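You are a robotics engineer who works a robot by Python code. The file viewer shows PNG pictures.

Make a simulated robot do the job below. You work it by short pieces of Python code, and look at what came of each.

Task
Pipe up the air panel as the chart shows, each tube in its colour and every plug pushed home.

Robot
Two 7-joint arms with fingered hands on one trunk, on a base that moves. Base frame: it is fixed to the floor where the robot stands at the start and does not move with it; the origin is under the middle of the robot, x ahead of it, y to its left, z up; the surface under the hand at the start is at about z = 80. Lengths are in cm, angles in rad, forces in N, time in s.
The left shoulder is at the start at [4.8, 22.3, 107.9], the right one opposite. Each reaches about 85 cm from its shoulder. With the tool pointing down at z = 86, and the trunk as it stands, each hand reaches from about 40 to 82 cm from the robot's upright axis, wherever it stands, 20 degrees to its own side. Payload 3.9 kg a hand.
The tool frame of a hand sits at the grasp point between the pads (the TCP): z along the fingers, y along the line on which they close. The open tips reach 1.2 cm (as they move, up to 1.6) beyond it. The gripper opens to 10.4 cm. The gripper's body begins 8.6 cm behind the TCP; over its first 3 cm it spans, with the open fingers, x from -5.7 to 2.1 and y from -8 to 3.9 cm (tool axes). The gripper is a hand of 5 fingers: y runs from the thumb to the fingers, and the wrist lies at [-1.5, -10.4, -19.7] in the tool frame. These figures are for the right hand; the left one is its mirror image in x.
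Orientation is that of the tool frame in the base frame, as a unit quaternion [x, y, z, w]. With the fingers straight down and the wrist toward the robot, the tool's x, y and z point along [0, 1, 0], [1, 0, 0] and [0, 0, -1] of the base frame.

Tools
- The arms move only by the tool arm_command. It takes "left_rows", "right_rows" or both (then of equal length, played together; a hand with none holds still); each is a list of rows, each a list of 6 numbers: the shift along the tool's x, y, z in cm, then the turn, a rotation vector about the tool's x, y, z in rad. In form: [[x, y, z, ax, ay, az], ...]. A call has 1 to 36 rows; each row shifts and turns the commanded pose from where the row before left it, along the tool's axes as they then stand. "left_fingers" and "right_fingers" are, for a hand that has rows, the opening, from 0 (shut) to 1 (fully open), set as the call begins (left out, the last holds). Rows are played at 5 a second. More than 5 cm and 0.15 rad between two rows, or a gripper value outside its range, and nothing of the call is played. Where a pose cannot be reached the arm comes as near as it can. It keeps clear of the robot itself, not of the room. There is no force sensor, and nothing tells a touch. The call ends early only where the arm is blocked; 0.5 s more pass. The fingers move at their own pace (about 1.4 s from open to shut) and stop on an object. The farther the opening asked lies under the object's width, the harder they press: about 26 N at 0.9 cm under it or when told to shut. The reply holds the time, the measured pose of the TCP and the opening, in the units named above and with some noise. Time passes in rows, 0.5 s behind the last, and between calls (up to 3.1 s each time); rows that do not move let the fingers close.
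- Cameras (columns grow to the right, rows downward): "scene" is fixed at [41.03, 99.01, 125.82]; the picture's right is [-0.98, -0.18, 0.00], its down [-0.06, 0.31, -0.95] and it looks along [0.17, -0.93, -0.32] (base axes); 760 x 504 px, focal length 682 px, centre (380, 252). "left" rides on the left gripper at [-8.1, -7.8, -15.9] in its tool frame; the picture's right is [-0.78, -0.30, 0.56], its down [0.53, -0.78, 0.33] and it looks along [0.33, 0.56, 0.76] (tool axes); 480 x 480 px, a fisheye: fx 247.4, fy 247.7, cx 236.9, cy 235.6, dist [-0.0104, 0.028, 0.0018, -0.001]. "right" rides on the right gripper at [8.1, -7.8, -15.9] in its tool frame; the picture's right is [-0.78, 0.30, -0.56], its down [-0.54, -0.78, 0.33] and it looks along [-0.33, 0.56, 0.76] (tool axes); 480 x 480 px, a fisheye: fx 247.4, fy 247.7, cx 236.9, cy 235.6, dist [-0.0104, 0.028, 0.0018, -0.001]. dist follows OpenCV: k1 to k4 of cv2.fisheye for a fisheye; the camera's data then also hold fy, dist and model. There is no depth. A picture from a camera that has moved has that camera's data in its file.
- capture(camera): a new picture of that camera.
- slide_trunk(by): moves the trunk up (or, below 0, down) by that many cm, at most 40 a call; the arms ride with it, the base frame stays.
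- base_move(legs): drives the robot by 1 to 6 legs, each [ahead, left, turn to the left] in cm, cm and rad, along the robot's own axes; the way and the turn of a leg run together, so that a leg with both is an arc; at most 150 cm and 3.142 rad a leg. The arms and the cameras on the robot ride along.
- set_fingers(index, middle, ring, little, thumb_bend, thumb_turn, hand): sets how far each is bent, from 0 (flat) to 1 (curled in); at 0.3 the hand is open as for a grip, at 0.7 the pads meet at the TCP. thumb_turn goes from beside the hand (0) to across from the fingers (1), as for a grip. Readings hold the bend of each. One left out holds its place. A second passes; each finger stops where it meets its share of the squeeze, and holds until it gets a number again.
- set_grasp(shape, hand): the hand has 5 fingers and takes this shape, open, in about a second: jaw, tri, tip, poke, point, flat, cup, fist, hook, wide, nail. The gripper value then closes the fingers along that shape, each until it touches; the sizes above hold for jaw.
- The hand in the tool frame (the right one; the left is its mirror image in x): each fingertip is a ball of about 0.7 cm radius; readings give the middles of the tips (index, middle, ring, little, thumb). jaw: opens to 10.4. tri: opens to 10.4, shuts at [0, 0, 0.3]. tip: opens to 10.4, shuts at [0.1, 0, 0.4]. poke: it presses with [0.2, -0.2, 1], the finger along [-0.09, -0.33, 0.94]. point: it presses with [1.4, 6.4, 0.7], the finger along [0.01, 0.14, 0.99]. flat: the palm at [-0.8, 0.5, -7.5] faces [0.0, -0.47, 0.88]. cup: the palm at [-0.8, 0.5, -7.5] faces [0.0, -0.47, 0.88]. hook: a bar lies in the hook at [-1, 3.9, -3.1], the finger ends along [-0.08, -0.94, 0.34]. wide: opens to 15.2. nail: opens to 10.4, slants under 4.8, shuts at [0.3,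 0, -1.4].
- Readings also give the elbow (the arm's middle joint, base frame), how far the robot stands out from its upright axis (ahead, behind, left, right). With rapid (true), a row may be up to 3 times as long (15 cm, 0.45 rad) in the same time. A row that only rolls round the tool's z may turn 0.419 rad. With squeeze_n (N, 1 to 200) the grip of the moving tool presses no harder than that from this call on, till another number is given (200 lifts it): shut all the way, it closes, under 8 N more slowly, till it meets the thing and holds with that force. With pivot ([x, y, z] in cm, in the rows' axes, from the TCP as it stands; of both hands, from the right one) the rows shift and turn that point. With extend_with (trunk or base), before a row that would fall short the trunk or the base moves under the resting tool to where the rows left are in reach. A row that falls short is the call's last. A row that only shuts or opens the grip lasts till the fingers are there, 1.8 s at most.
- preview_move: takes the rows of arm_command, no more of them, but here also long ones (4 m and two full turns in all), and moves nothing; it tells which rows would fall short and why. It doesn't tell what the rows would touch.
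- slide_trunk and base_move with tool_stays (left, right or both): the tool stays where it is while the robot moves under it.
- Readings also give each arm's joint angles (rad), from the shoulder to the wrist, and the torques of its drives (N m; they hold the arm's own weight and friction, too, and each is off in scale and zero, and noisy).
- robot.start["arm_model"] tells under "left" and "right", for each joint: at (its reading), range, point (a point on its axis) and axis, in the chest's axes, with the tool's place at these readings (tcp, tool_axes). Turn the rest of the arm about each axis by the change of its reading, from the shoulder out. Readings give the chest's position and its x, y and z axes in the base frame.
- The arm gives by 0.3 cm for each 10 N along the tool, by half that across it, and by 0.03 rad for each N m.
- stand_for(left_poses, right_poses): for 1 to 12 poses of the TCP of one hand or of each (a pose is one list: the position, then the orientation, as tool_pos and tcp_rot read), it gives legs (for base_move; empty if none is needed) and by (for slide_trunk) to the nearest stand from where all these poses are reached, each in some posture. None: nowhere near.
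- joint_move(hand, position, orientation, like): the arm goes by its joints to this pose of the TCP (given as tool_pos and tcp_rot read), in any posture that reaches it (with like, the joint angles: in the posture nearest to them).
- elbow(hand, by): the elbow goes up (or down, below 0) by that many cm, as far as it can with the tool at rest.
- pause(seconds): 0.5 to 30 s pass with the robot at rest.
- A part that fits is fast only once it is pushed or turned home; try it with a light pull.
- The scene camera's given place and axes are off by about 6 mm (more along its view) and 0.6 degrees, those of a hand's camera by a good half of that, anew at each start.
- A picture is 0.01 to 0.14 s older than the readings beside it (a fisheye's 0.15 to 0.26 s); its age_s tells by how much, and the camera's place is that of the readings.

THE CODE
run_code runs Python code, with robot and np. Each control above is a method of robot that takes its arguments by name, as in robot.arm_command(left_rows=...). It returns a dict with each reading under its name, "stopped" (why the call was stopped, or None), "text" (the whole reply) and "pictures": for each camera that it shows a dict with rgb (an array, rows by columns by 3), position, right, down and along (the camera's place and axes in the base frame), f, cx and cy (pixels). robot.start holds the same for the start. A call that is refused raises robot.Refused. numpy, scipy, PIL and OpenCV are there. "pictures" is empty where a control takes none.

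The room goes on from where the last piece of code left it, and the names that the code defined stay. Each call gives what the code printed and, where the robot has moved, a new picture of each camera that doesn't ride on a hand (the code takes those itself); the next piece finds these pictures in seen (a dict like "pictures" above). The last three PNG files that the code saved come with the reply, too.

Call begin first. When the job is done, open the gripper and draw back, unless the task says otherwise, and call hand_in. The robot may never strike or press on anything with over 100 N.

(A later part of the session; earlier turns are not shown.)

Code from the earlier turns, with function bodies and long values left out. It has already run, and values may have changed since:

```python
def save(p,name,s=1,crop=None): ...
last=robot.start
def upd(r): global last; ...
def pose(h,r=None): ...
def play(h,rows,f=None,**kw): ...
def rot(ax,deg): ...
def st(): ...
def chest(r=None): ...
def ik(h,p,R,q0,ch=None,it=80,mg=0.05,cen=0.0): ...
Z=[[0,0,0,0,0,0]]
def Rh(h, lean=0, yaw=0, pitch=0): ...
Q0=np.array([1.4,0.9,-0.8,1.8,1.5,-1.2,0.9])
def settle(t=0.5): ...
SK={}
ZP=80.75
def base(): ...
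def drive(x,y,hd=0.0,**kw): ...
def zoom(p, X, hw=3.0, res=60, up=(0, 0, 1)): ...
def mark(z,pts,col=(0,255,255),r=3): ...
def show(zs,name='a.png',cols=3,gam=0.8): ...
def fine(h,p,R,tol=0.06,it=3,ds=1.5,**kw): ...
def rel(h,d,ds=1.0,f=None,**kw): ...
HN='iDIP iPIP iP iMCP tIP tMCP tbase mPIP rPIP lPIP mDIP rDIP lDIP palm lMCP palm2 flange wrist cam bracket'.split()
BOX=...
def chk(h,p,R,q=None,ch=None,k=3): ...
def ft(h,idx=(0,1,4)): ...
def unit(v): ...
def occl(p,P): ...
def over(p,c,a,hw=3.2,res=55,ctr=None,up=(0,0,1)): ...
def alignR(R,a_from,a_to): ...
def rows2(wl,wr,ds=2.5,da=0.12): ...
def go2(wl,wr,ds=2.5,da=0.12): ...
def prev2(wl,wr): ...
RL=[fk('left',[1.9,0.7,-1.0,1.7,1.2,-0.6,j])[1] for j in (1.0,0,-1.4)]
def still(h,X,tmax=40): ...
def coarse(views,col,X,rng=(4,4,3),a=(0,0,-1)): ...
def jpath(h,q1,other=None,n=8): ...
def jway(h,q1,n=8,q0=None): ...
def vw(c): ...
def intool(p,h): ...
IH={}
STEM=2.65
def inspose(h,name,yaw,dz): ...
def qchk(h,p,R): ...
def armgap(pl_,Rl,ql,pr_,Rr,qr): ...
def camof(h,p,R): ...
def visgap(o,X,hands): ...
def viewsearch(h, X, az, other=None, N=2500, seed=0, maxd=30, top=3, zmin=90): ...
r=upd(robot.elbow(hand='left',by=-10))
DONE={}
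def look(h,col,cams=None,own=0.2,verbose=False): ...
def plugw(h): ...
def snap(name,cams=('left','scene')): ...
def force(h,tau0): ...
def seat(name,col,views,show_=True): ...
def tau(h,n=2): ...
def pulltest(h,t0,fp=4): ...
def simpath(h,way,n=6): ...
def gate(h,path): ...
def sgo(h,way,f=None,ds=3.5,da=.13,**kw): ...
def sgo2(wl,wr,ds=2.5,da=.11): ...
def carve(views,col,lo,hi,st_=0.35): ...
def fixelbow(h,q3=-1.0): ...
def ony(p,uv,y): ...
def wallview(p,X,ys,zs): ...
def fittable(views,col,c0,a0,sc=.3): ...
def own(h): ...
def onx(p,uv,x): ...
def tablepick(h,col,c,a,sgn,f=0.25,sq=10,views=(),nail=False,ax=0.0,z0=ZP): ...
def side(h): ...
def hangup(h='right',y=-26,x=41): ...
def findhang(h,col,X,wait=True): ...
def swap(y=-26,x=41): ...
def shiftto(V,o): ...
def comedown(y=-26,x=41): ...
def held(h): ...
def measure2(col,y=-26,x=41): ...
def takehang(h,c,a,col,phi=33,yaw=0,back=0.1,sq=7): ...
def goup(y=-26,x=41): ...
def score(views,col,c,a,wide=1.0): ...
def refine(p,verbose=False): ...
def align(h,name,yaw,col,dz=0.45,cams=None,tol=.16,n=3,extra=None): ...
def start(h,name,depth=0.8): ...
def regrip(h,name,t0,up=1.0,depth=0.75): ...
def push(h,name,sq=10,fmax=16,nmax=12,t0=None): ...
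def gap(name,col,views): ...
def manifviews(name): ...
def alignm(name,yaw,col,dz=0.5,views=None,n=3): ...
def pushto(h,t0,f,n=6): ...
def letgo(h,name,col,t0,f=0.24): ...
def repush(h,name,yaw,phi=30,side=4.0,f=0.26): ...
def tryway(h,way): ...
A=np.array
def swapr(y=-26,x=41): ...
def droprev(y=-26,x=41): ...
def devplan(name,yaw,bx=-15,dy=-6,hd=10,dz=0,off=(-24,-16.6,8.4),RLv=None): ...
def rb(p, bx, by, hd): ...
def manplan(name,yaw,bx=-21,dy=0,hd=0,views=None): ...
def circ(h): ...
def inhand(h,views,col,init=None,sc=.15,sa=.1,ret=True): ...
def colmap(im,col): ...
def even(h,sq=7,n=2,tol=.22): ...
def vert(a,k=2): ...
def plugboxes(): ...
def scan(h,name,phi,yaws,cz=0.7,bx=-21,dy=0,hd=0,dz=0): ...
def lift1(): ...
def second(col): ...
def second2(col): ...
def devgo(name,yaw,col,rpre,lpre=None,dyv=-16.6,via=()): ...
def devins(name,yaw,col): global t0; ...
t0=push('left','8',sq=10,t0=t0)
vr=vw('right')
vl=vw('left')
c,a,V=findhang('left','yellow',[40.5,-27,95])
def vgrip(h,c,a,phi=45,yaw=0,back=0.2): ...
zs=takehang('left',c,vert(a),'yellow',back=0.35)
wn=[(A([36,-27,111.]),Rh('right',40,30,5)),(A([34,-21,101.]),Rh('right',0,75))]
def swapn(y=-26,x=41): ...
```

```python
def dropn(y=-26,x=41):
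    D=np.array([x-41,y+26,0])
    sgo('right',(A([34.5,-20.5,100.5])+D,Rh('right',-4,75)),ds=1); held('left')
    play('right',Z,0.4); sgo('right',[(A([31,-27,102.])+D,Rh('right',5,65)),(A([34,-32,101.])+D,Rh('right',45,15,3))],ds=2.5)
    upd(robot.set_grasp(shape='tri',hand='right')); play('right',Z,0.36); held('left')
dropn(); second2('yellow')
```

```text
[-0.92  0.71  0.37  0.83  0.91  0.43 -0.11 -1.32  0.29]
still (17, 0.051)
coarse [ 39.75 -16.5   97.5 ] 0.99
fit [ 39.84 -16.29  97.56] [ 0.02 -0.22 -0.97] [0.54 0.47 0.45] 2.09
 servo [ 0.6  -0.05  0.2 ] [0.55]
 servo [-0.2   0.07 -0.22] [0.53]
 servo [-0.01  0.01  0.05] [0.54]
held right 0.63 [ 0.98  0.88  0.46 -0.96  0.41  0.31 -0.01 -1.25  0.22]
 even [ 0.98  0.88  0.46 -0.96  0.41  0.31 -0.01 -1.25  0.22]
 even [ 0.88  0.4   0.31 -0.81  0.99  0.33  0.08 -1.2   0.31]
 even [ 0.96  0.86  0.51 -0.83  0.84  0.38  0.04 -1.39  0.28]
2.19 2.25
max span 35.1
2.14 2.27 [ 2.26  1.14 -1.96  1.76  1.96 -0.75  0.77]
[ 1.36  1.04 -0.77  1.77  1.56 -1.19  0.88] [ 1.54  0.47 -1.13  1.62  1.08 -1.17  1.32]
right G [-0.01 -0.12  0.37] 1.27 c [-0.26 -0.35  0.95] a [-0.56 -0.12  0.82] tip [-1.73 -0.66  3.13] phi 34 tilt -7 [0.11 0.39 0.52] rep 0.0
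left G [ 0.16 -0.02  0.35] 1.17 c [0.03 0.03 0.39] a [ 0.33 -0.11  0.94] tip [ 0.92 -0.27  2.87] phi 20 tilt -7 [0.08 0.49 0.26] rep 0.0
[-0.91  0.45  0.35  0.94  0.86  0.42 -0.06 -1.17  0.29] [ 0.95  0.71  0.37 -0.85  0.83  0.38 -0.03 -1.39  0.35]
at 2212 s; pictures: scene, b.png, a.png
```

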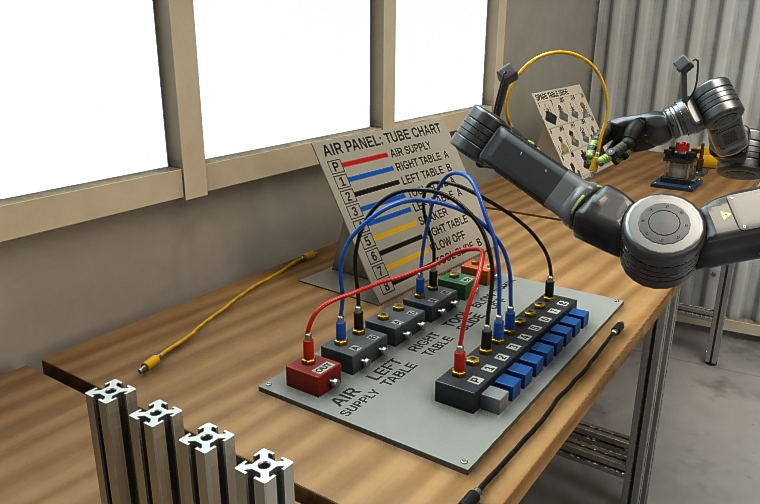

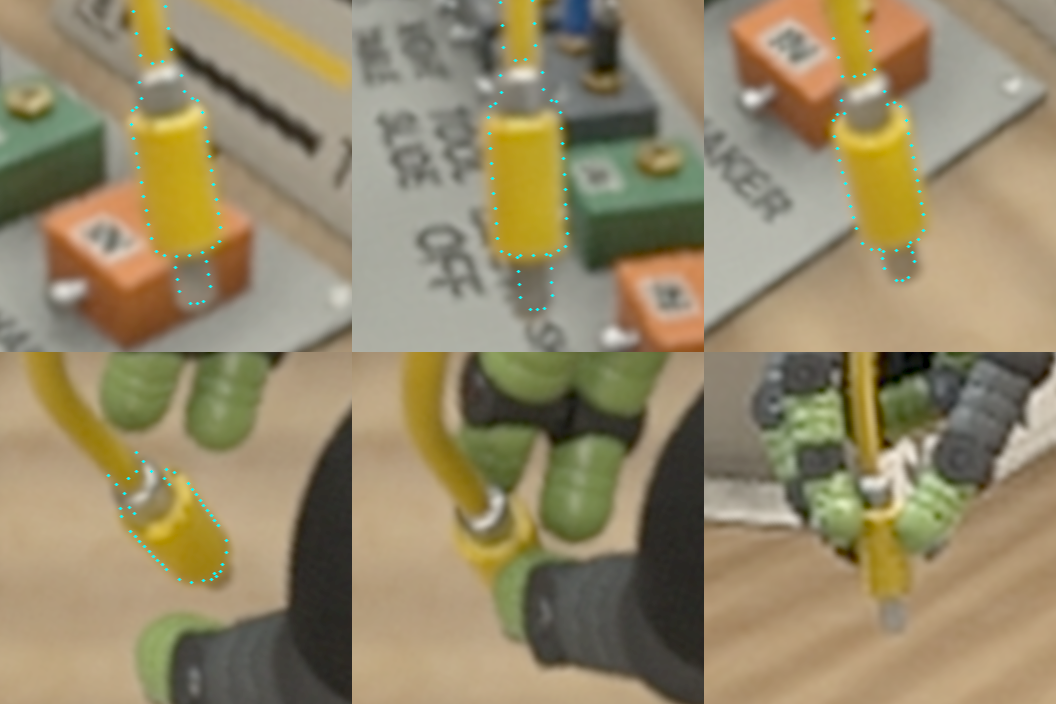

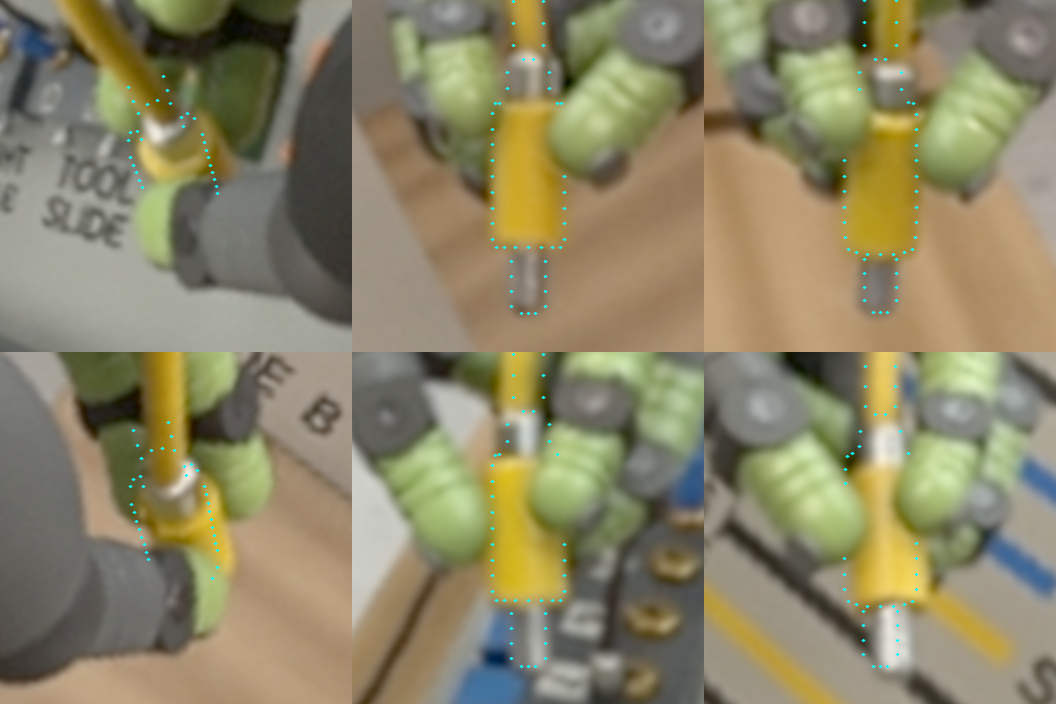

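```python
devgo('BL',28,'yellow',[45,-7,106],via=([-1,-9,6],[0,-3,1]))
```

```text
1.94 2.27
[-15.07   0.89   0.17] 1.94 2.27
1.94 2.11
right [('5', [0.09, -0.14]), ('6', [0.08, -0.12]), ('7', [0.09, -0.12]), ('RA', [0.05, -0.2]), ('RB', [0.03, -0.18]), ('SH', [0.01, -0.08])]
left [('7', [0.08, 0.2]), ('BL', [0.07, 0.14]), ('SH', [0.06, 0.19])]
right G [-0.11 -0.09  0.32] 1.18 c [-0.38 -0.1   0.71] a [-0.56 -0.08  0.83] tip [-1.85 -0.31  2.9 ] phi 34 tilt -4 [0.14 0.26 0.12] rep 0.0
[ 0.26 -0.18  2.25] [ 0.03  0.02 -1.  ]
at 2227 s; pictures: scene, a.png, b.png
```

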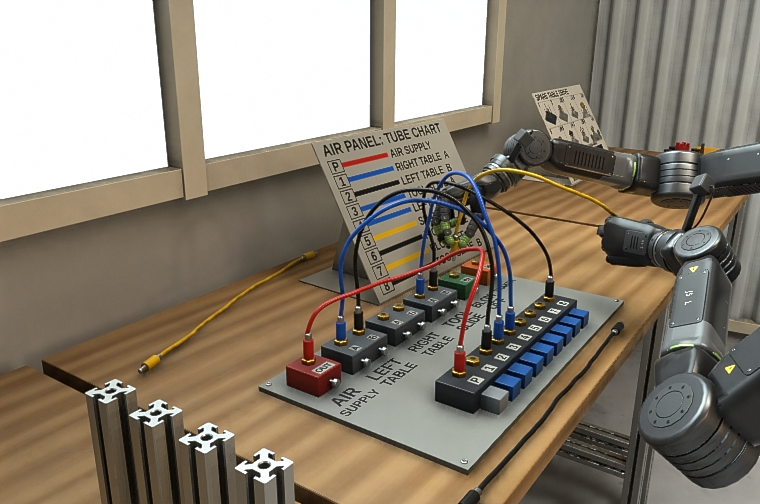

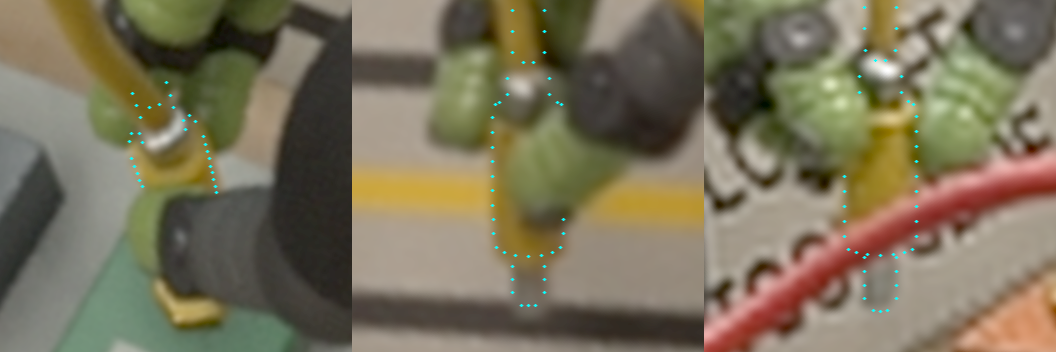

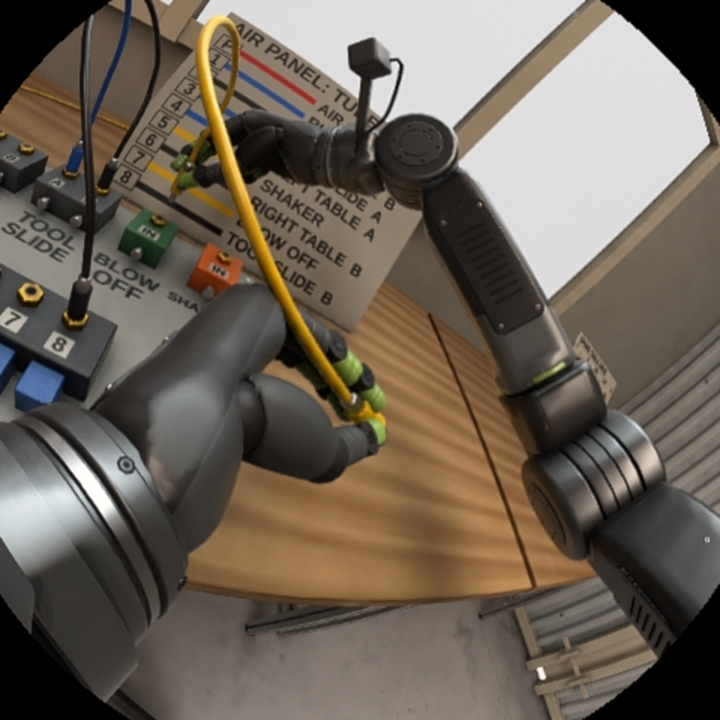

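```python
devins('BL',28,'yellow')
```

```text
right G [-0.16 -0.09  0.35] 1.24 c [-0.31 -0.1   0.54] a [-0.58 -0.08  0.81] tip [-1.83 -0.3   2.7 ] phi 35 tilt -4 [0.12 0.21 0.23] rep 0.0
  off [ 0.   -0.23  0.54] axis [ 0.01 -0.02 -1.  ]
0 tip [ 0.03 -0.02  0.01] F [ 0.7 -0.2 -0.1] [ 0.83  0.66  0.44 -0.89  0.92  0.37 -0.02 -1.32  0.25]
1 tip [ 0.   -0.05 -0.05] F [1.9 1.4 0.5] [ 0.9   0.78  0.35 -0.89  0.92  0.37  0.1  -1.29  0.31]
2 tip [ 0.09 -0.   -0.21] F [ 0.6 -0.6  2.8] [ 0.9   0.78  0.35 -0.89  0.92  0.37  0.1  -1.29  0.31]
3 tip [ 0.11  0.12 -0.23] F [1.6 0.8 4.4] [ 0.9   0.78  0.35 -0.95  0.84  0.42  0.1  -1.29  0.31]
4 tip [ 0.12  0.07 -0.55] F [1.8 0.9 5.1] [ 0.9   0.78  0.35 -0.95  0.84  0.42  0.1  -1.29  0.31]
 cmd -0.35 tip [ 0.15  0.13 -0.69] F [1.4 0.5 7.5] [ 0.74  0.77 -1.35]
 cmd -0.70 tip [ 0.09  0.02 -0.7 ] F [-1.  -0.9 11.2] [ 0.74  0.77 -1.35]
 cmd -0.90 tip [ 0.11  0.14 -0.93] F [-1.2 -0.9 13.3] [ 0.74  0.81 -1.35]
 cmd -1.10 tip [ 0.18 -0.01 -1.25] F [-1.1 -1.3 10.8] [ 0.74  0.81 -1.35]
 cmd -1.45 tip [ 0.1   0.01 -1.36] F [-1.1 -1.  13. ] [ 0.74  0.84 -1.22]
BL gap -0.24 score 0.27
[ 0.94  0.74  0.38 -0.85  0.84  0.3   0.08 -1.22  0.18] [-0.77  0.5   0.5   0.94  0.86  0.42 -0.1  -1.08  0.3 ]
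at 2245 s; pictures: scene, b.png, a.png
```

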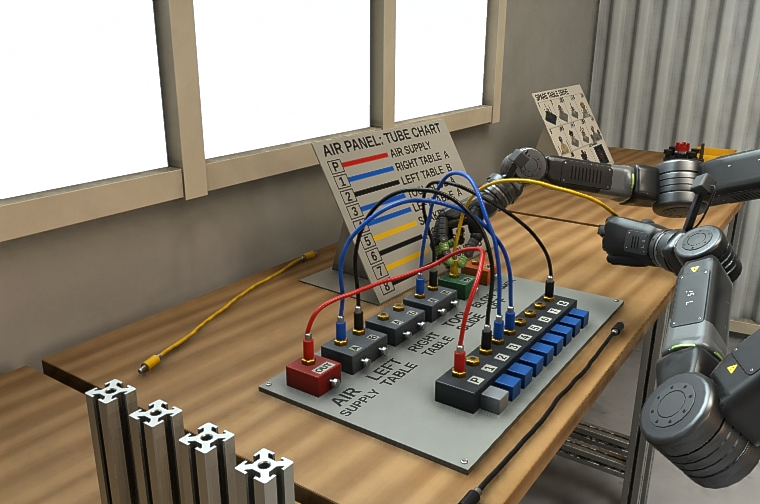

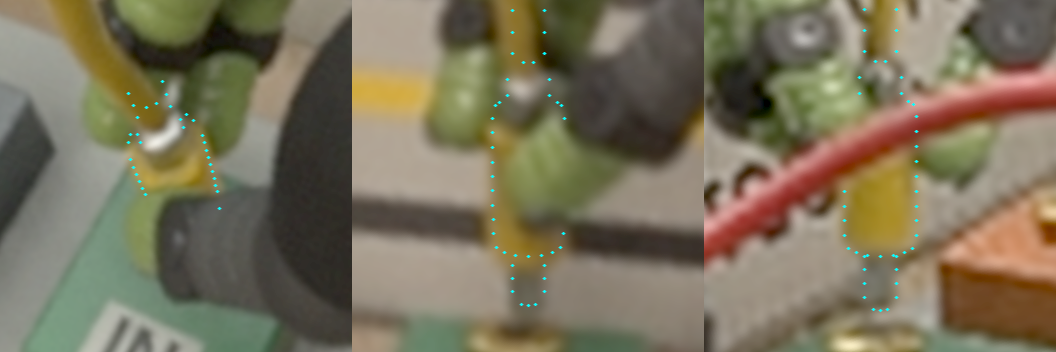

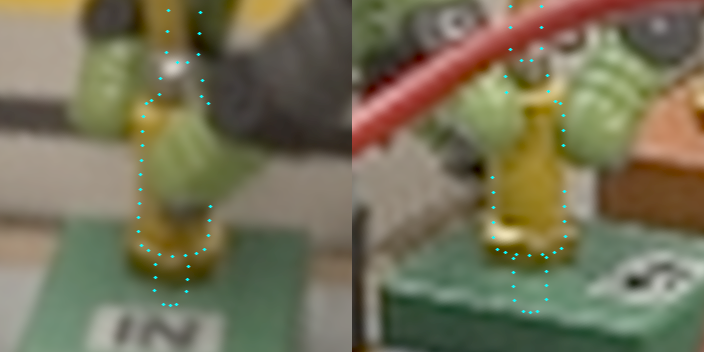

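```python
d=letgo('right','BL','yellow',t0); plugboxes()
rel('right',d*4+[-1,0,3],2); print(held('left'))
sgo('right',(A([41,-17,101.]),Rh('right',45,25,5)),ds=2.5)
k=SK['7']; VA=(k+[-15,-12,6],Rh('right',75,38,5)); VC=(k+[-22,-4,5],Rh('right',78,22,5))
sgo('left',(A([27,-2,98.]),Rh('left',50,15,5)),ds=2); print(held('left'),ft('left'))
drive(-21,k[1],0,tool_stays='left')
sgo('right',(A([23,-14,98.]),Rh('right',65,35,5)))
sgo('left',[(A([25,6,100.]),Rh('left',38,18,3)),(A([25,12,96.]),Rh('left',28,18)),(A([26.5,12,91.]),Rh('left',22,18))],ds=1.8); print(held('left'),ft('left'))
sgo('right',VA); settle()
V=[refine(vw('left')),refine(vw('right'))]; V[0]['wt']=.3
sgo('right',VC); settle(); V+=[refine(vw('right'))]
zs=inhand('left',V,'yellow',IH['left'],sc=.2,sa=.15); show(zs,gam=.6); print(ft('left')); save(V[1],'b.png',1.5)
```

```text
home [-1.5 -1.4 15.7] [ 0.1   0.01 -1.39]
pull [-0.5 -0.3 -4.2] rose 0.23
again [-1.2 -0.2 10.8] 0.14
1.94
1.94 [-0.77  0.5   0.5   0.94  0.86  0.42 -0.1  -1.08  0.3 ]
1.94 [-0.77  0.5   0.5   0.94  0.86  0.42 -0.1  -1.08  0.3 ]
left G [ 0.23 -0.01  0.41] 1.12 c [0.03 0.21 0.38] a [ 0.24 -0.12  0.96] tip [ 0.66 -0.1   2.93] phi 14 tilt -7 [0.12 0.33 0.27] rep 0.0
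[-0.77  0.5   0.5   0.94  0.86  0.42 -0.1  -1.08  0.3 ]
at 2276 s; pictures: scene, a.png, b.png
```

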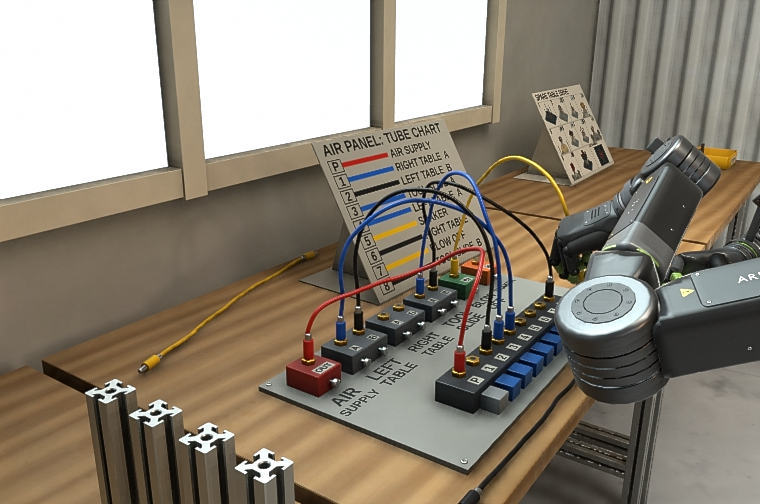

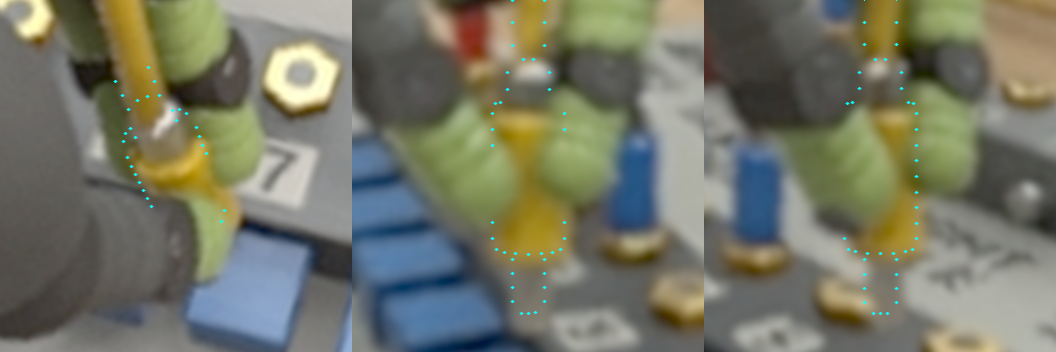

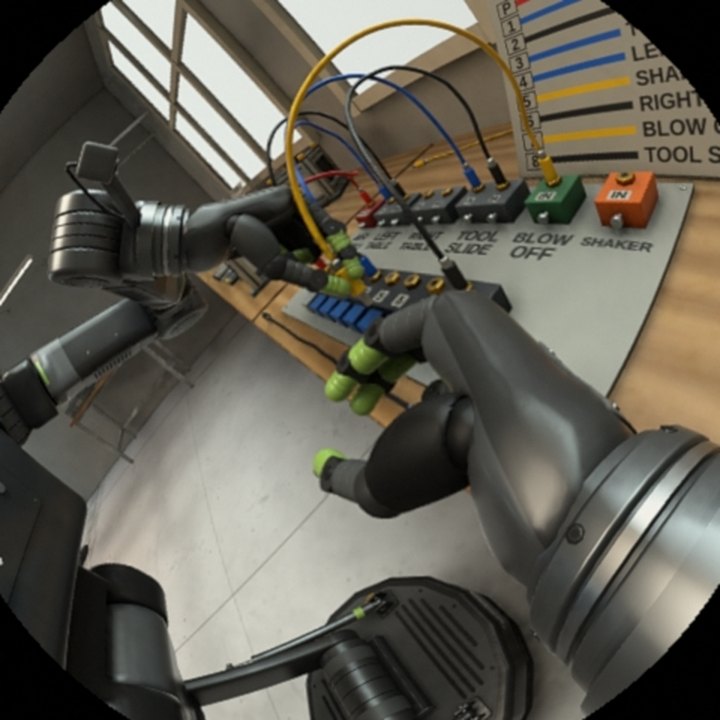

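```python
p,R=inspose('left','7',15,1.3)
sgo('left',(p+[-4,0,.7],R),ds=1.5,da=.07); sgo('left',(p,R),ds=1.2); print(held('left'),ft('left'))
zs=alignm('7',15,'yellow',dz=0.7,views=(VA,VC),n=2); show(zs,gam=.6); print(ft('left'))
```

```text
1.94 [-0.77  0.5   0.5   0.94  0.86  0.42 -0.1  -1.08  0.3 ]
off by 0.50 cm 0.004 rad
left G [ 0.23 -0.01  0.41] 1.12 c [0.04 0.16 0.43] a [ 0.12 -0.27  0.96] tip [ 0.35 -0.56  2.96] phi 7 tilt -16 [0.14 0.2  0.24] rep 0.0
  off [-0.28 -0.53  0.57] axis [-0.12 -0.15 -0.98]
left G [ 0.23 -0.01  0.41] 1.12 c [-0.02  0.12  0.4 ] a [ 0.24 -0.22  0.95] tip [ 0.62 -0.47  2.91] phi 14 tilt -13 [0.15 0.19 0.1 ] rep 0.0
  off [0.04 0.45 0.61] axis [ 0.01  0.13 -0.99]
Traceback (most recent call last):
  File "code179", line 3, in <module>
    zs=alignm('7',15,'yellow',dz=0.7,views=(VA,VC),n=2); show(zs,gam=.6); print(ft('left'))
  File "code100", line 10, in alignm
    else: show(zs); raise RuntimeError('not aligned')
                    ^^^^^^^^^^^^^^^^^^^^^^^^^^^^^^^^^
RuntimeError: not aligned
at 2290 s; pictures: scene, a.png
```

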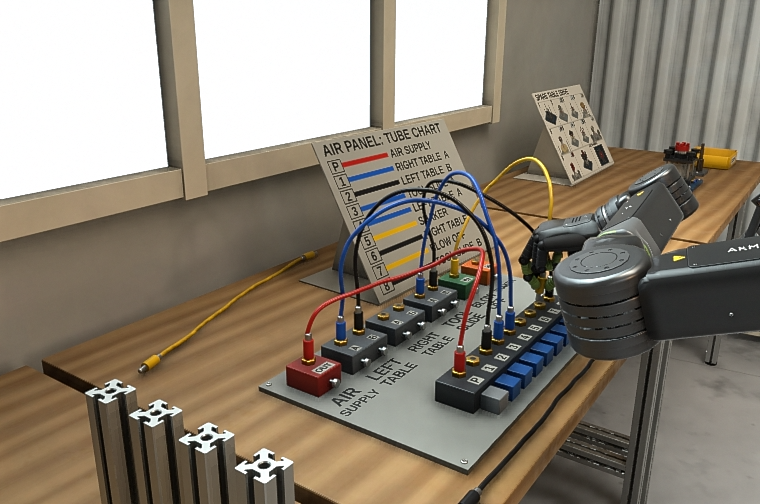

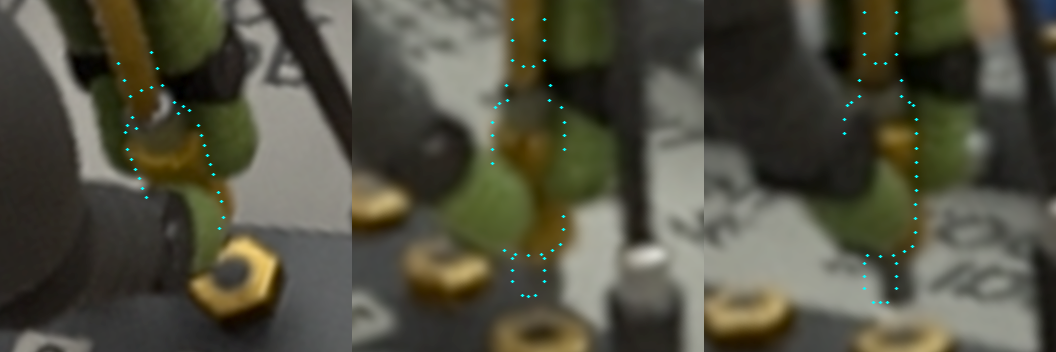

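```python
def tipview(name,yaw,views,dz=0.35,h='left'):
    w=inspose(h,name,yaw,dz); sgo(h,w,ds=1,da=.05); fine(h,*w,it=2,tol=.08); o='right' if h=='left' else 'left'
    V=[refine(vw(o))]; far=max(views,key=lambda v:np.linalg.norm(pose(o)[0]-v[0])); sgo(o,far); settle(); V+=[refine(vw(o)),vw('scene')]
    p,R=pose(h); c,a=IH[h]; cw,aw=p+R@c,R@a
    zs=[mark(over(v,cw,aw,hw=2.6,res=70,ctr=SK[name]+[0,0,1.7]),[SK[name]],(255,0,0),2) for v in V]; show(zs,gam=.6)
    print(plugw(h)[0]-SK[name],aw,ft(h),'az',[float(np.degrees(np.arctan2(*(v['position']-SK[name])[1::-1])).round()) for v in V]); return V
a=unit([.15,-.18,.97]); IH['left']=(A([.36,-.35,2.95])-STEM*a,a)
V=tipview('7',15,(VA,VC))
```

```text
[ 0.03 -0.16  0.28] [-0.  0. -1.] [-0.77  0.5   0.5   0.94  0.86  0.42 -0.1  -1.08  0.3 ] az [-142.0, -117.0, 112.0]
at 2296 s; pictures: scene, a.png
```

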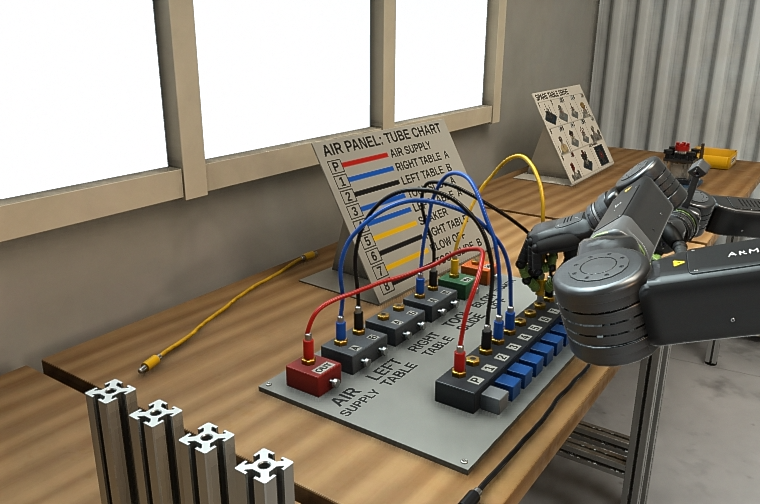

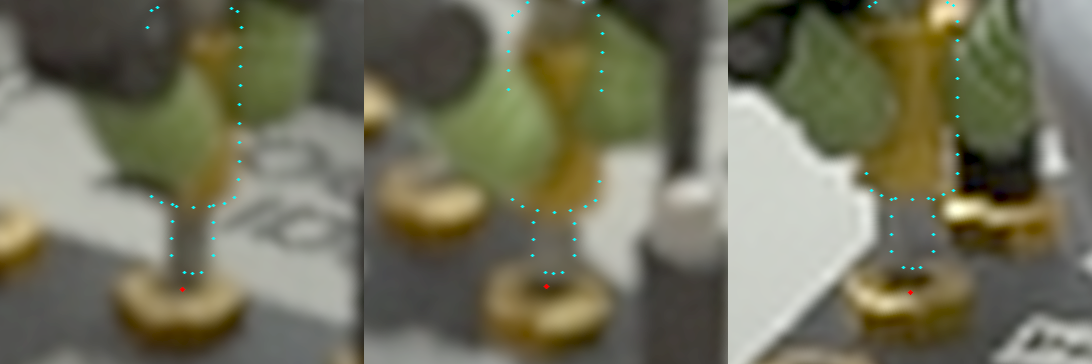

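```python
def nudge(h,name,e):
    e=A([e[0],e[1],0.]); p,R=pose(h); c,a=IH[h]; t,_=plugw(h); IH[h]=(c+R.T@(np.r_[(SK[name]+e-t)[:2],0]),a); rel(h,-e)
nudge('left','7',(.12,-.06))
t0=start('left','7',0.7)
t0=push('left','7',sq=10,t0=t0); print(ft('left'))
V=[refine(vw('right')),vw('scene')]; show([zoom(p,SK['7']+[0,0,1.3],3.2,55) for p in V],gam=.6)
```

```text
0 tip [-0.08  0.04 -0.09] F [-0.1 -0.4  0.4] [-0.77  0.5   0.5   0.94  0.86  0.42 -0.1  -1.08  0.3 ]
1 tip [-0.05  0.03 -0.44] F [0.5 0.6 3.7] [-0.77  0.5   0.5   0.94  0.86  0.42 -0.1  -1.08  0.3 ]
2 tip [ 0.01 -0.04 -0.64] F [0.3 1.5 4.1] [-0.77  0.5   0.5   0.94  0.86  0.42 -0.1  -1.08  0.3 ]
3 tip [ 0.12  0.04 -0.66] F [-1.9  1.1  7.5] [-0.77  0.5   0.5   0.94  0.86  0.42 -0.1  -1.08  0.3 ]
 cmd -0.35 tip [ 0.05  0.04 -0.87] F [ 0.  -0.8  9.1] [ 0.4   0.86 -1.07]
 cmd -0.70 tip [ 0.06 -0.03 -1.32] F [-1.7  1.6  9.2] [ 0.4   0.86 -1.07]
 cmd -1.05 tip [-0.01  0.01 -1.48] F [ 0.5 -1.  13.5] [ 0.4   0.86 -0.95]
[-0.91  0.4   0.27  0.94  0.86  0.42 -0.05 -0.95  0.38]
at 2308 s; pictures: scene, a.png
```

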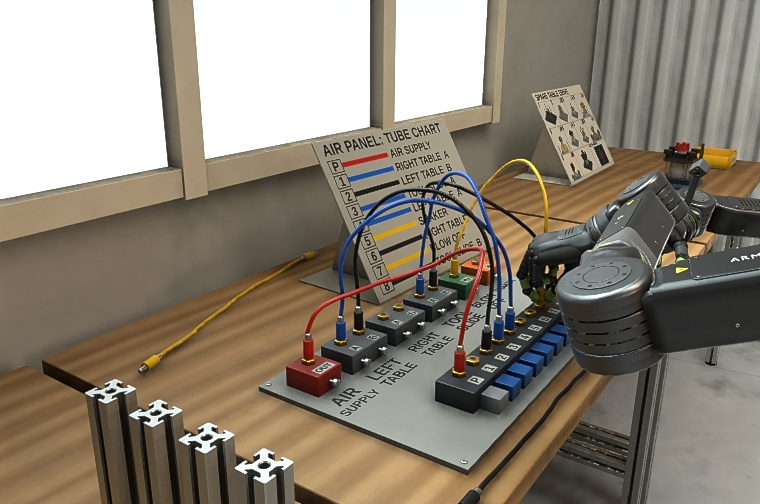

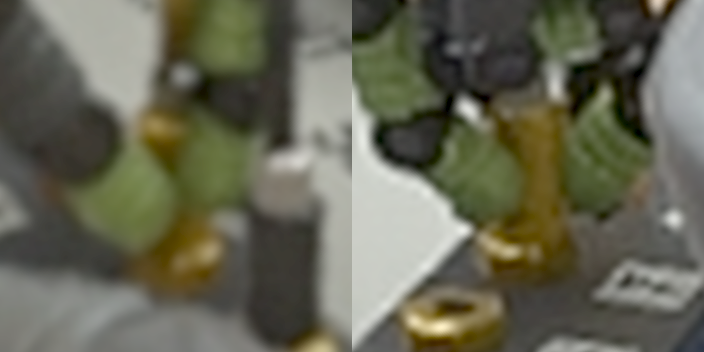

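```python
d=letgo('left','7','yellow',t0); plugboxes()
rel('left',d*1.5+[-1,0,0.5],1); rel('left',[-7,0,2],1.5)
sgo('right',(A([24,-16,103.]),Rh('right',55,25,10)))
sgo('left',(A([25,10,104.]),Rh('left',50,5,10)))
drive(-35,0,0); settle(); v3=vw('scene')
zs=[zoom(v3,SK[n]+[0,0,1.3],2.6,50) for n in DONE]; show(zs,cols=6,gam=.7); print(list(DONE))
```

```text
home [ 0.5 -1.  13.5] [-0.01  0.01 -1.48]
pull [-0.4 -0.6 -4.9] rose 0.16
again [-0.5  2.  11.4] 0.25
['OUT', 'P', 'LA', '4', 'TA', '3', 'LB', '2', 'TB', '8', 'BL', '7']
at 2326 s; pictures: scene, a.png
```

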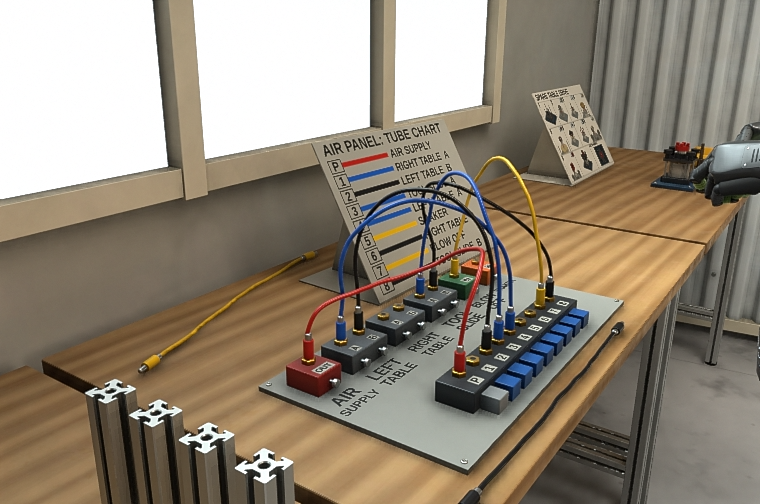

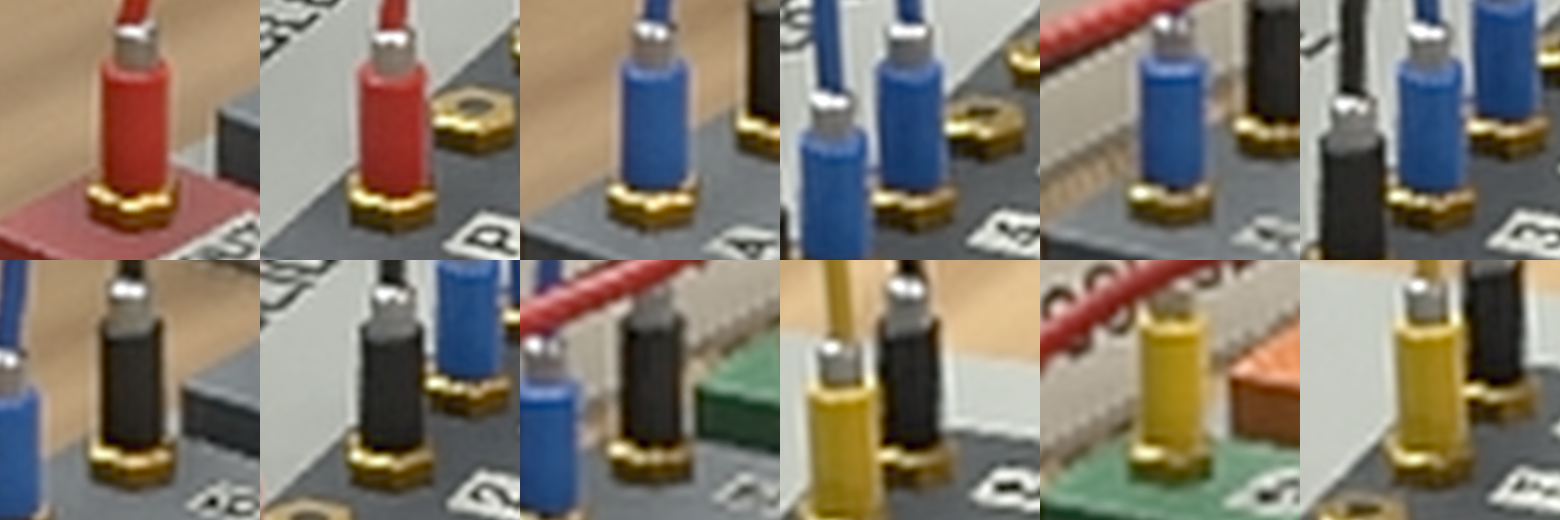

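```python
print({k:v for k,v in last.items() if 'stand' in k or 'trunk' in k or 'chest' in k})
drive(-28,-8,0)
upd(robot.set_grasp(shape='nail',hand='left')); play('left',Z,0.22)
sgo('right',(A([16,-20,100.]),Rh('right',55,25,5)))
sgo('left',[(A([20,4.5,98.]),Rh('left',20,0,3)),(A([22,4.5,90.]),Rh('left',0,0,0))]); settle()
vr=vw('right'); vl=vw('left'); print(A(last['left_joint angles']))
c,a,sc=fittable([vl,vr],'black',[22.1,4.5,ZP],unit([0,-1,0]),.5); print(c,a,sc); show([over(p,c,a,up=(1,0,0)) for p in (vl,vr)],gam=.7)
```

```text
{'trunk travel left (down, up)': [-21.3, 17.9], 'stands out': [51.3, 41.0, 46.0, 61.1], 'chest position': [-31.71, 14.64, 109.6], 'chest axes': [[0.9004, -0.4194, -0.116], [0.4224, 0.9064, 0.0013], [0.1046, -0.0502, 0.9932]]}
[ 1.37  0.68 -1.18  2.05  0.82 -1.64  1.19]
[22.    4.67 80.76] [ 0.03 -1.    0.  ] [0.73 0.66]
at 2335 s; pictures: scene, a.png
```

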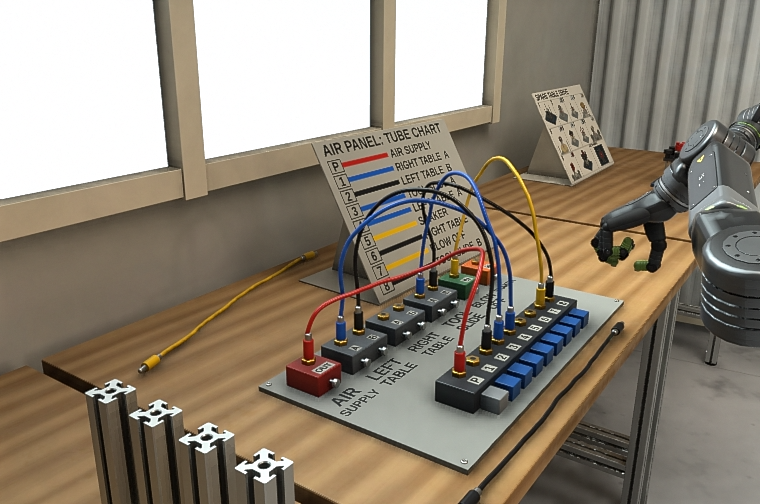

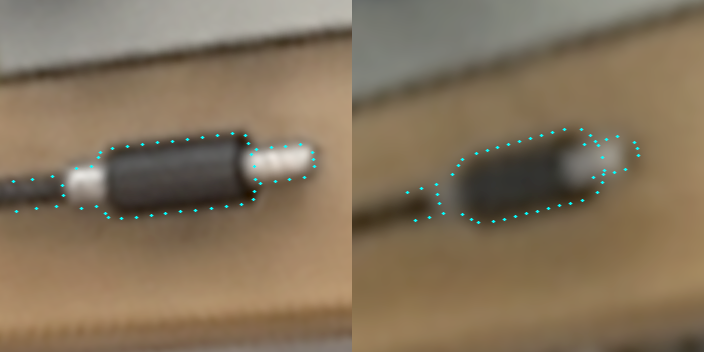

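```python
print(HN)
z=zoom(vr,[25,6,82],7,50); pts=[A([x,y,zz]) for x in (25.5,29) for y in (6,8.6) for zz in (80.8,83)]
z2=zoom(vw('scene'),[25,6,82],7,50)
show([mark(z,pts,(255,0,0),2),mark(z2,pts,(255,0,0),2)],gam=.7)
print(A(last['left_fingertips']))
for yw in (0,10,20,30):
    for pt in (0,6):
        R=Rh('left',0,yw,pt); p=A([22,4.67,80.75])-R@[-.25,0,-1.45]; print(yw,pt,chk('left',p,R,k=3))
```

```text
['iDIP', 'iPIP', 'iP', 'iMCP', 'tIP', 'tMCP', 'tbase', 'mPIP', 'rPIP', 'lPIP', 'mDIP', 'rDIP', 'lDIP', 'palm', 'lMCP', 'palm2', 'flange', 'wrist', 'cam', 'bracket']
[[-0.24  1.91 -1.37]
 [ 0.89 -0.37 -4.73]
 [ 2.47 -0.75 -5.62]
 [ 3.71 -0.75 -6.16]
 [-0.08 -1.86 -1.55]]
0 0 [(-1.0, 'plate', 'iDIP'), (-0.7, 'table', 'iDIP'), (-0.3, 'sol', 'mPIP')]
0 6 [(-1.1, 'plate', 'iDIP'), (-0.5, 'table', 'iDIP'), (-0.1, 'sol', 'mPIP')]
10 0 [(-1.0, 'plate', 'iDIP'), (-0.7, 'table', 'iDIP'), (-0.0, 'sol', 'mPIP')]
10 6 [(-1.1, 'plate', 'iDIP'), (-0.5, 'table', 'iDIP'), (0.2, 'sol', 'mPIP')]
20 0 [(-0.9, 'plate', 'iDIP'), (-0.7, 'table', 'iDIP'), (-0.2, 'sol', 'iPIP')]
20 6 [(-1.0, 'plate', 'iDIP'), (-0.5, 'table', 'iDIP'), (-0.0, 'sol', 'iPIP')]
30 0 [(-0.8, 'plate', 'iDIP'), (-0.7, 'table', 'iDIP'), (-0.3, 'sol', 'iPIP')]
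30 6 [(-0.8, 'plate', 'iDIP'), (-0.5, 'table', 'iDIP'), (-0.1, 'sol', 'iPIP')]
at 2335 s; pictures: a.png
```

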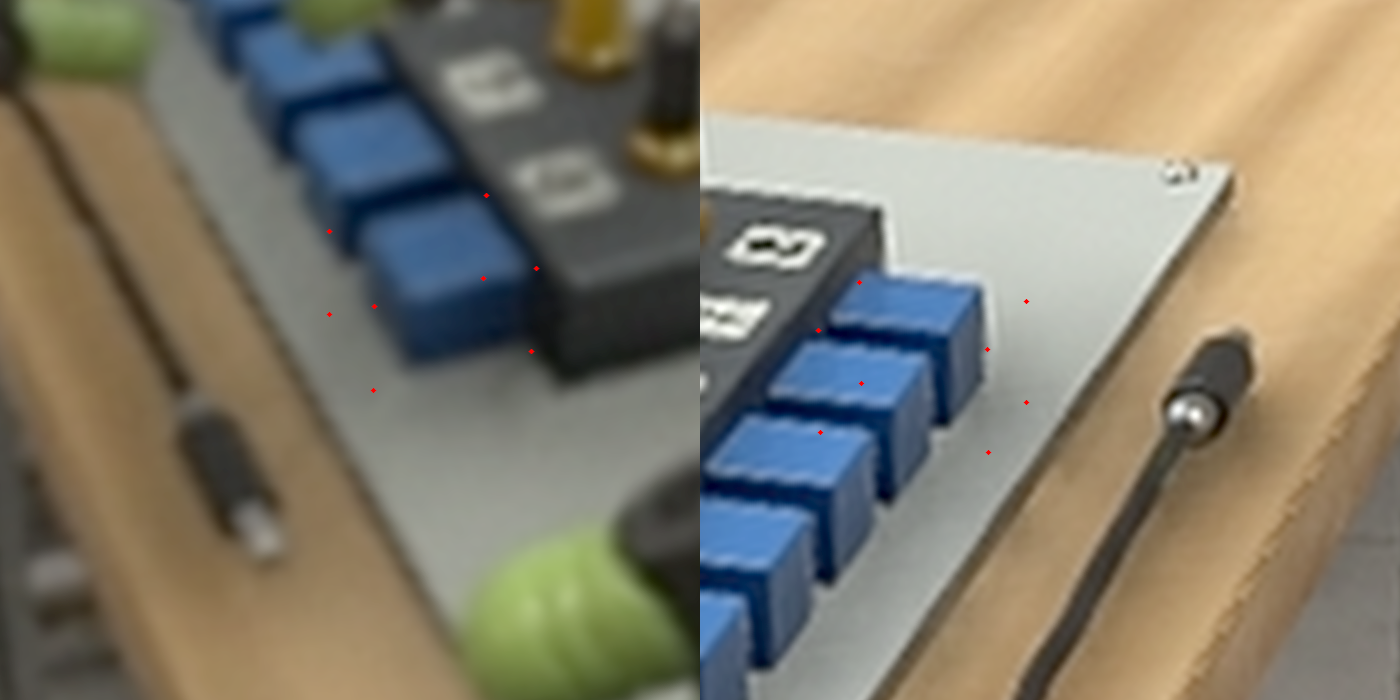

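```python
BOX['sol']=([26.3,6,80],[29,39,83.3])
zs=tablepick('left','black',c,a,-1,f=0.19,sq=8,views=[vr,vl],nail=True,ax=-0.15); zs.append(zoom(vw('scene'),pose('left')[0]+[0,0,1.4],3.2,55)); zs.append(zoom(vw('right'),pose('left')[0]+[0,0,1.4],3.2,55)); show(zs,cols=4,gam=.7)
```

```text
plug [22.01  4.62 80.76] [ 0.03 -1.   -0.  ] [0.64 0.74 0.53 0.31]
 z 79.91 [ 1.4 -0.3  2.1] [-0.28  1.71 -1.47  0.89 -0.37 -4.73 -0.19 -1.78 -1.52]
held 0.84 [-0.31  1.05 -1.33  0.89 -0.36 -5.75 -0.34 -1.43 -1.47]
at 2348 s; pictures: scene, a.png
```

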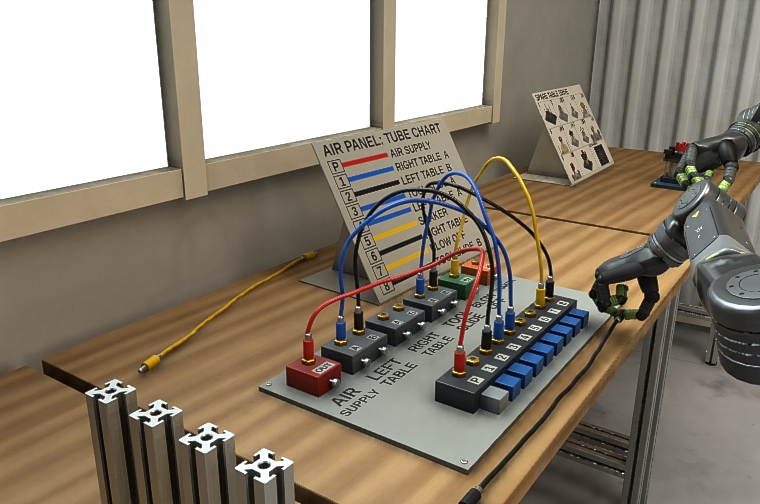

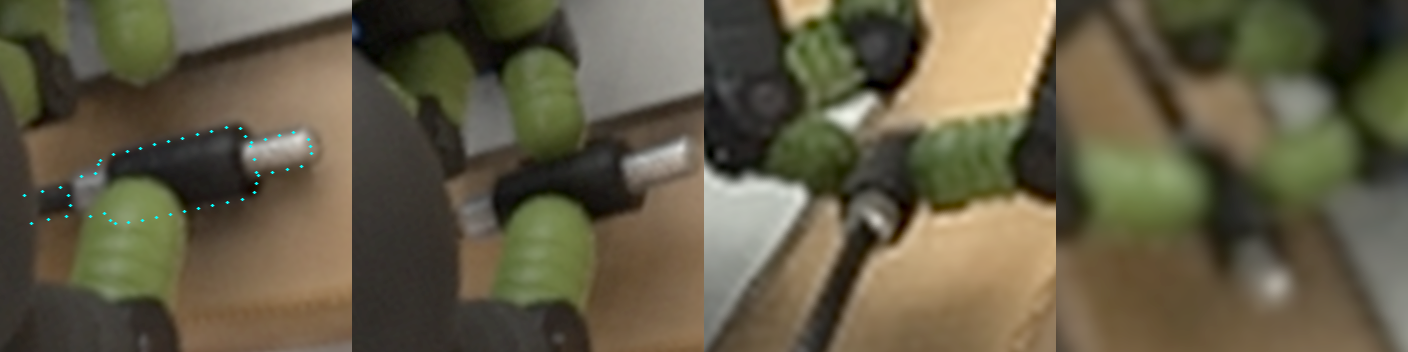

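```python
sgo('right',(A([14,-32,102.]),Rh('right',55,15,5)))
for w in ((A([22.5,6,94.]),Rh('left',12,0,0)),(A([23,14,110.]),Rh('left',35,10,5)),(A([23,27,125.]),Rh('left',60,25,10)),(A([22,34,140.]),Rh('left',78,35,12))):
    sgo('left',w,ds=1.6,da=.07); print(held('left'),end=' ')
settle(1); s1=vw('scene'); save(s1,'b.png'); st()
drive(-50,-5,0); print(held('left')); st()
```

```text
2.34 2.34 2.33 2.31 left [ 22.12  33.88 140.02] x [-0.12  0.18 -0.98] y [0.68 0.73 0.05] z [ 0.72 -0.66 -0.21] w 0.75 q [ 1.87  1.11 -0.5   1.53  1.23 -1.4   1.56] elb [ -8.97  43.29 113.51]
right [ 14.   -31.99 102.25] x [-0.15  0.56  0.82] y [0.98 0.19 0.05] z [-0.13  0.81 -0.57] w 2.68 q [ 0.67  1.52 -0.44  2.03  2.3  -0.76  0.33] elb [-20.9  -62.46 107.99]
base [-28.15  -7.82] -0.3 trunk [-21.3, 17.9] t 2362.8
2.37
left [  0.01  36.89 140.14] x [-0.12  0.17 -0.98] y [0.68 0.73 0.05] z [ 0.72 -0.66 -0.2 ] w 0.78 q [ 1.87  1.11 -0.5   1.53  1.23 -1.4   1.56] elb [-30.83  46.   113.51]
right [ -7.9  -29.09 102.31] x [-0.15  0.55  0.82] y [0.98 0.2  0.05] z [-0.13  0.81 -0.57] w 2.68 q [ 0.67  1.52 -0.44  2.03  2.3  -0.76  0.33] elb [-42.74 -60.12 108.32]
base [-50.01  -5.11] 0.2 trunk [-21.2, 18.0] t 2365.3
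at 2365 s; pictures: scene, b.png
```

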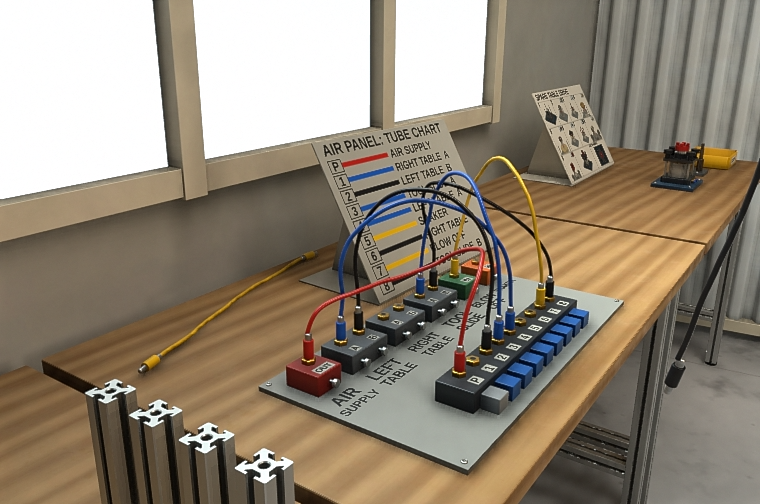

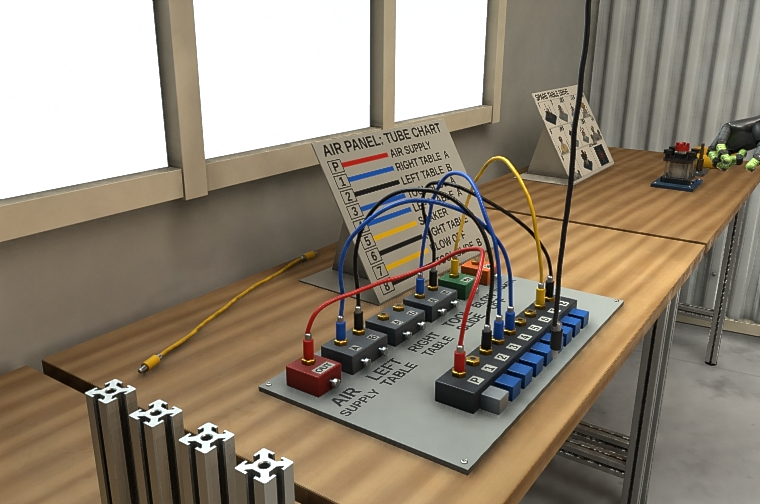

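```python
BOX['legL']=([22,55,0],[27.5,70,77]); BOX['legR']=([22,-58,0],[27.5,-45,77]); BOX['legLB']=([79,55,0],[85,70,77]); BOX['rail']=([78.5,-50,17],[83.5,60,23]); BOX['floor']=([-200,-200,-10],[200,200,0]); BOX['sideL']=([22,55,17],[85,70,23])
drive(-56,16,0); print(base(),held('left'))
def B(x,y,z):
    b=base(); return rot('z',np.degrees(b[2]))@A([x,y,0.])+[b[0],b[1],z]
for w in ((B(50,32,122),Rh('left',55,0,8)),(B(48,25,106),Rh('left',30,-45,0)),(B(46,22,96),Rh('left',15,-80,0))):
    sgo('left',w,ds=2,da=.08); print(held('left'),A(last['left_joint angles']))
sgo('right',(B(44,-22,92),Rh('right',40,10,5)))
r=upd(robot.slide_trunk(by=-22.)); print(r.get('stopped')); st(); print(chest(),held('left'))
settle(); save(vw('right'),'a.png',1.5); save(vw('left'),'b.png',1.5)
```

```text
[-55.59  15.85   0.  ] 2.45
2.45 [ 1.45  1.14 -0.43  1.58  1.78 -1.38  0.88]
2.48 [ 1.35  0.87 -0.57  1.46  1.87 -1.72  0.04]
2.48 [ 1.22  0.78 -0.64  1.54  1.84 -1.78 -0.56]
None
left [-9.88 37.91 74.85] x [ 0.95  0.17 -0.26] y [ 0.18 -0.98  0.01] z [-0.25 -0.05 -0.97] w 0.0 q [ 1.49  0.87 -0.32  1.96  2.   -1.89 -0.2 ] elb [-21.78  62.74  71.84]
right [-11.54  -6.16  70.96] x [-0.13  0.76  0.64] y [0.99 0.12 0.07] z [-0.02  0.64 -0.77] w 2.68 q [ 1.14  1.97 -0.71  2.49  2.07 -0.34  0.48] elb [-45.85 -37.22  92.98]
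base [-55.59  15.84] 0.2 trunk [0.0, 39.1] t 2384.8
Traceback (most recent call last):
  File "code187", line 8, in <module>
    r=upd(robot.slide_trunk(by=-22.)); print(r.get('stopped')); st(); print(chest(),held('left'))
                                                                                    ~~~~^^^^^^^^
  File "code90", line 4, in held
    if d<1.6: raise RuntimeError('%s may have lost its plug: %s'%(h,ft(h)))
              ^^^^^^^^^^^^^^^^^^^^^^^^^^^^^^^^^^^^^^^^^^^^^^^^^^^^^^^^^^^^^
RuntimeError: left may have lost its plug: [-0.31  0.37 -1.44  0.78 -0.42 -5.74 -0.19 -0.54 -1.49]
at 2385 s; pictures: scene
```

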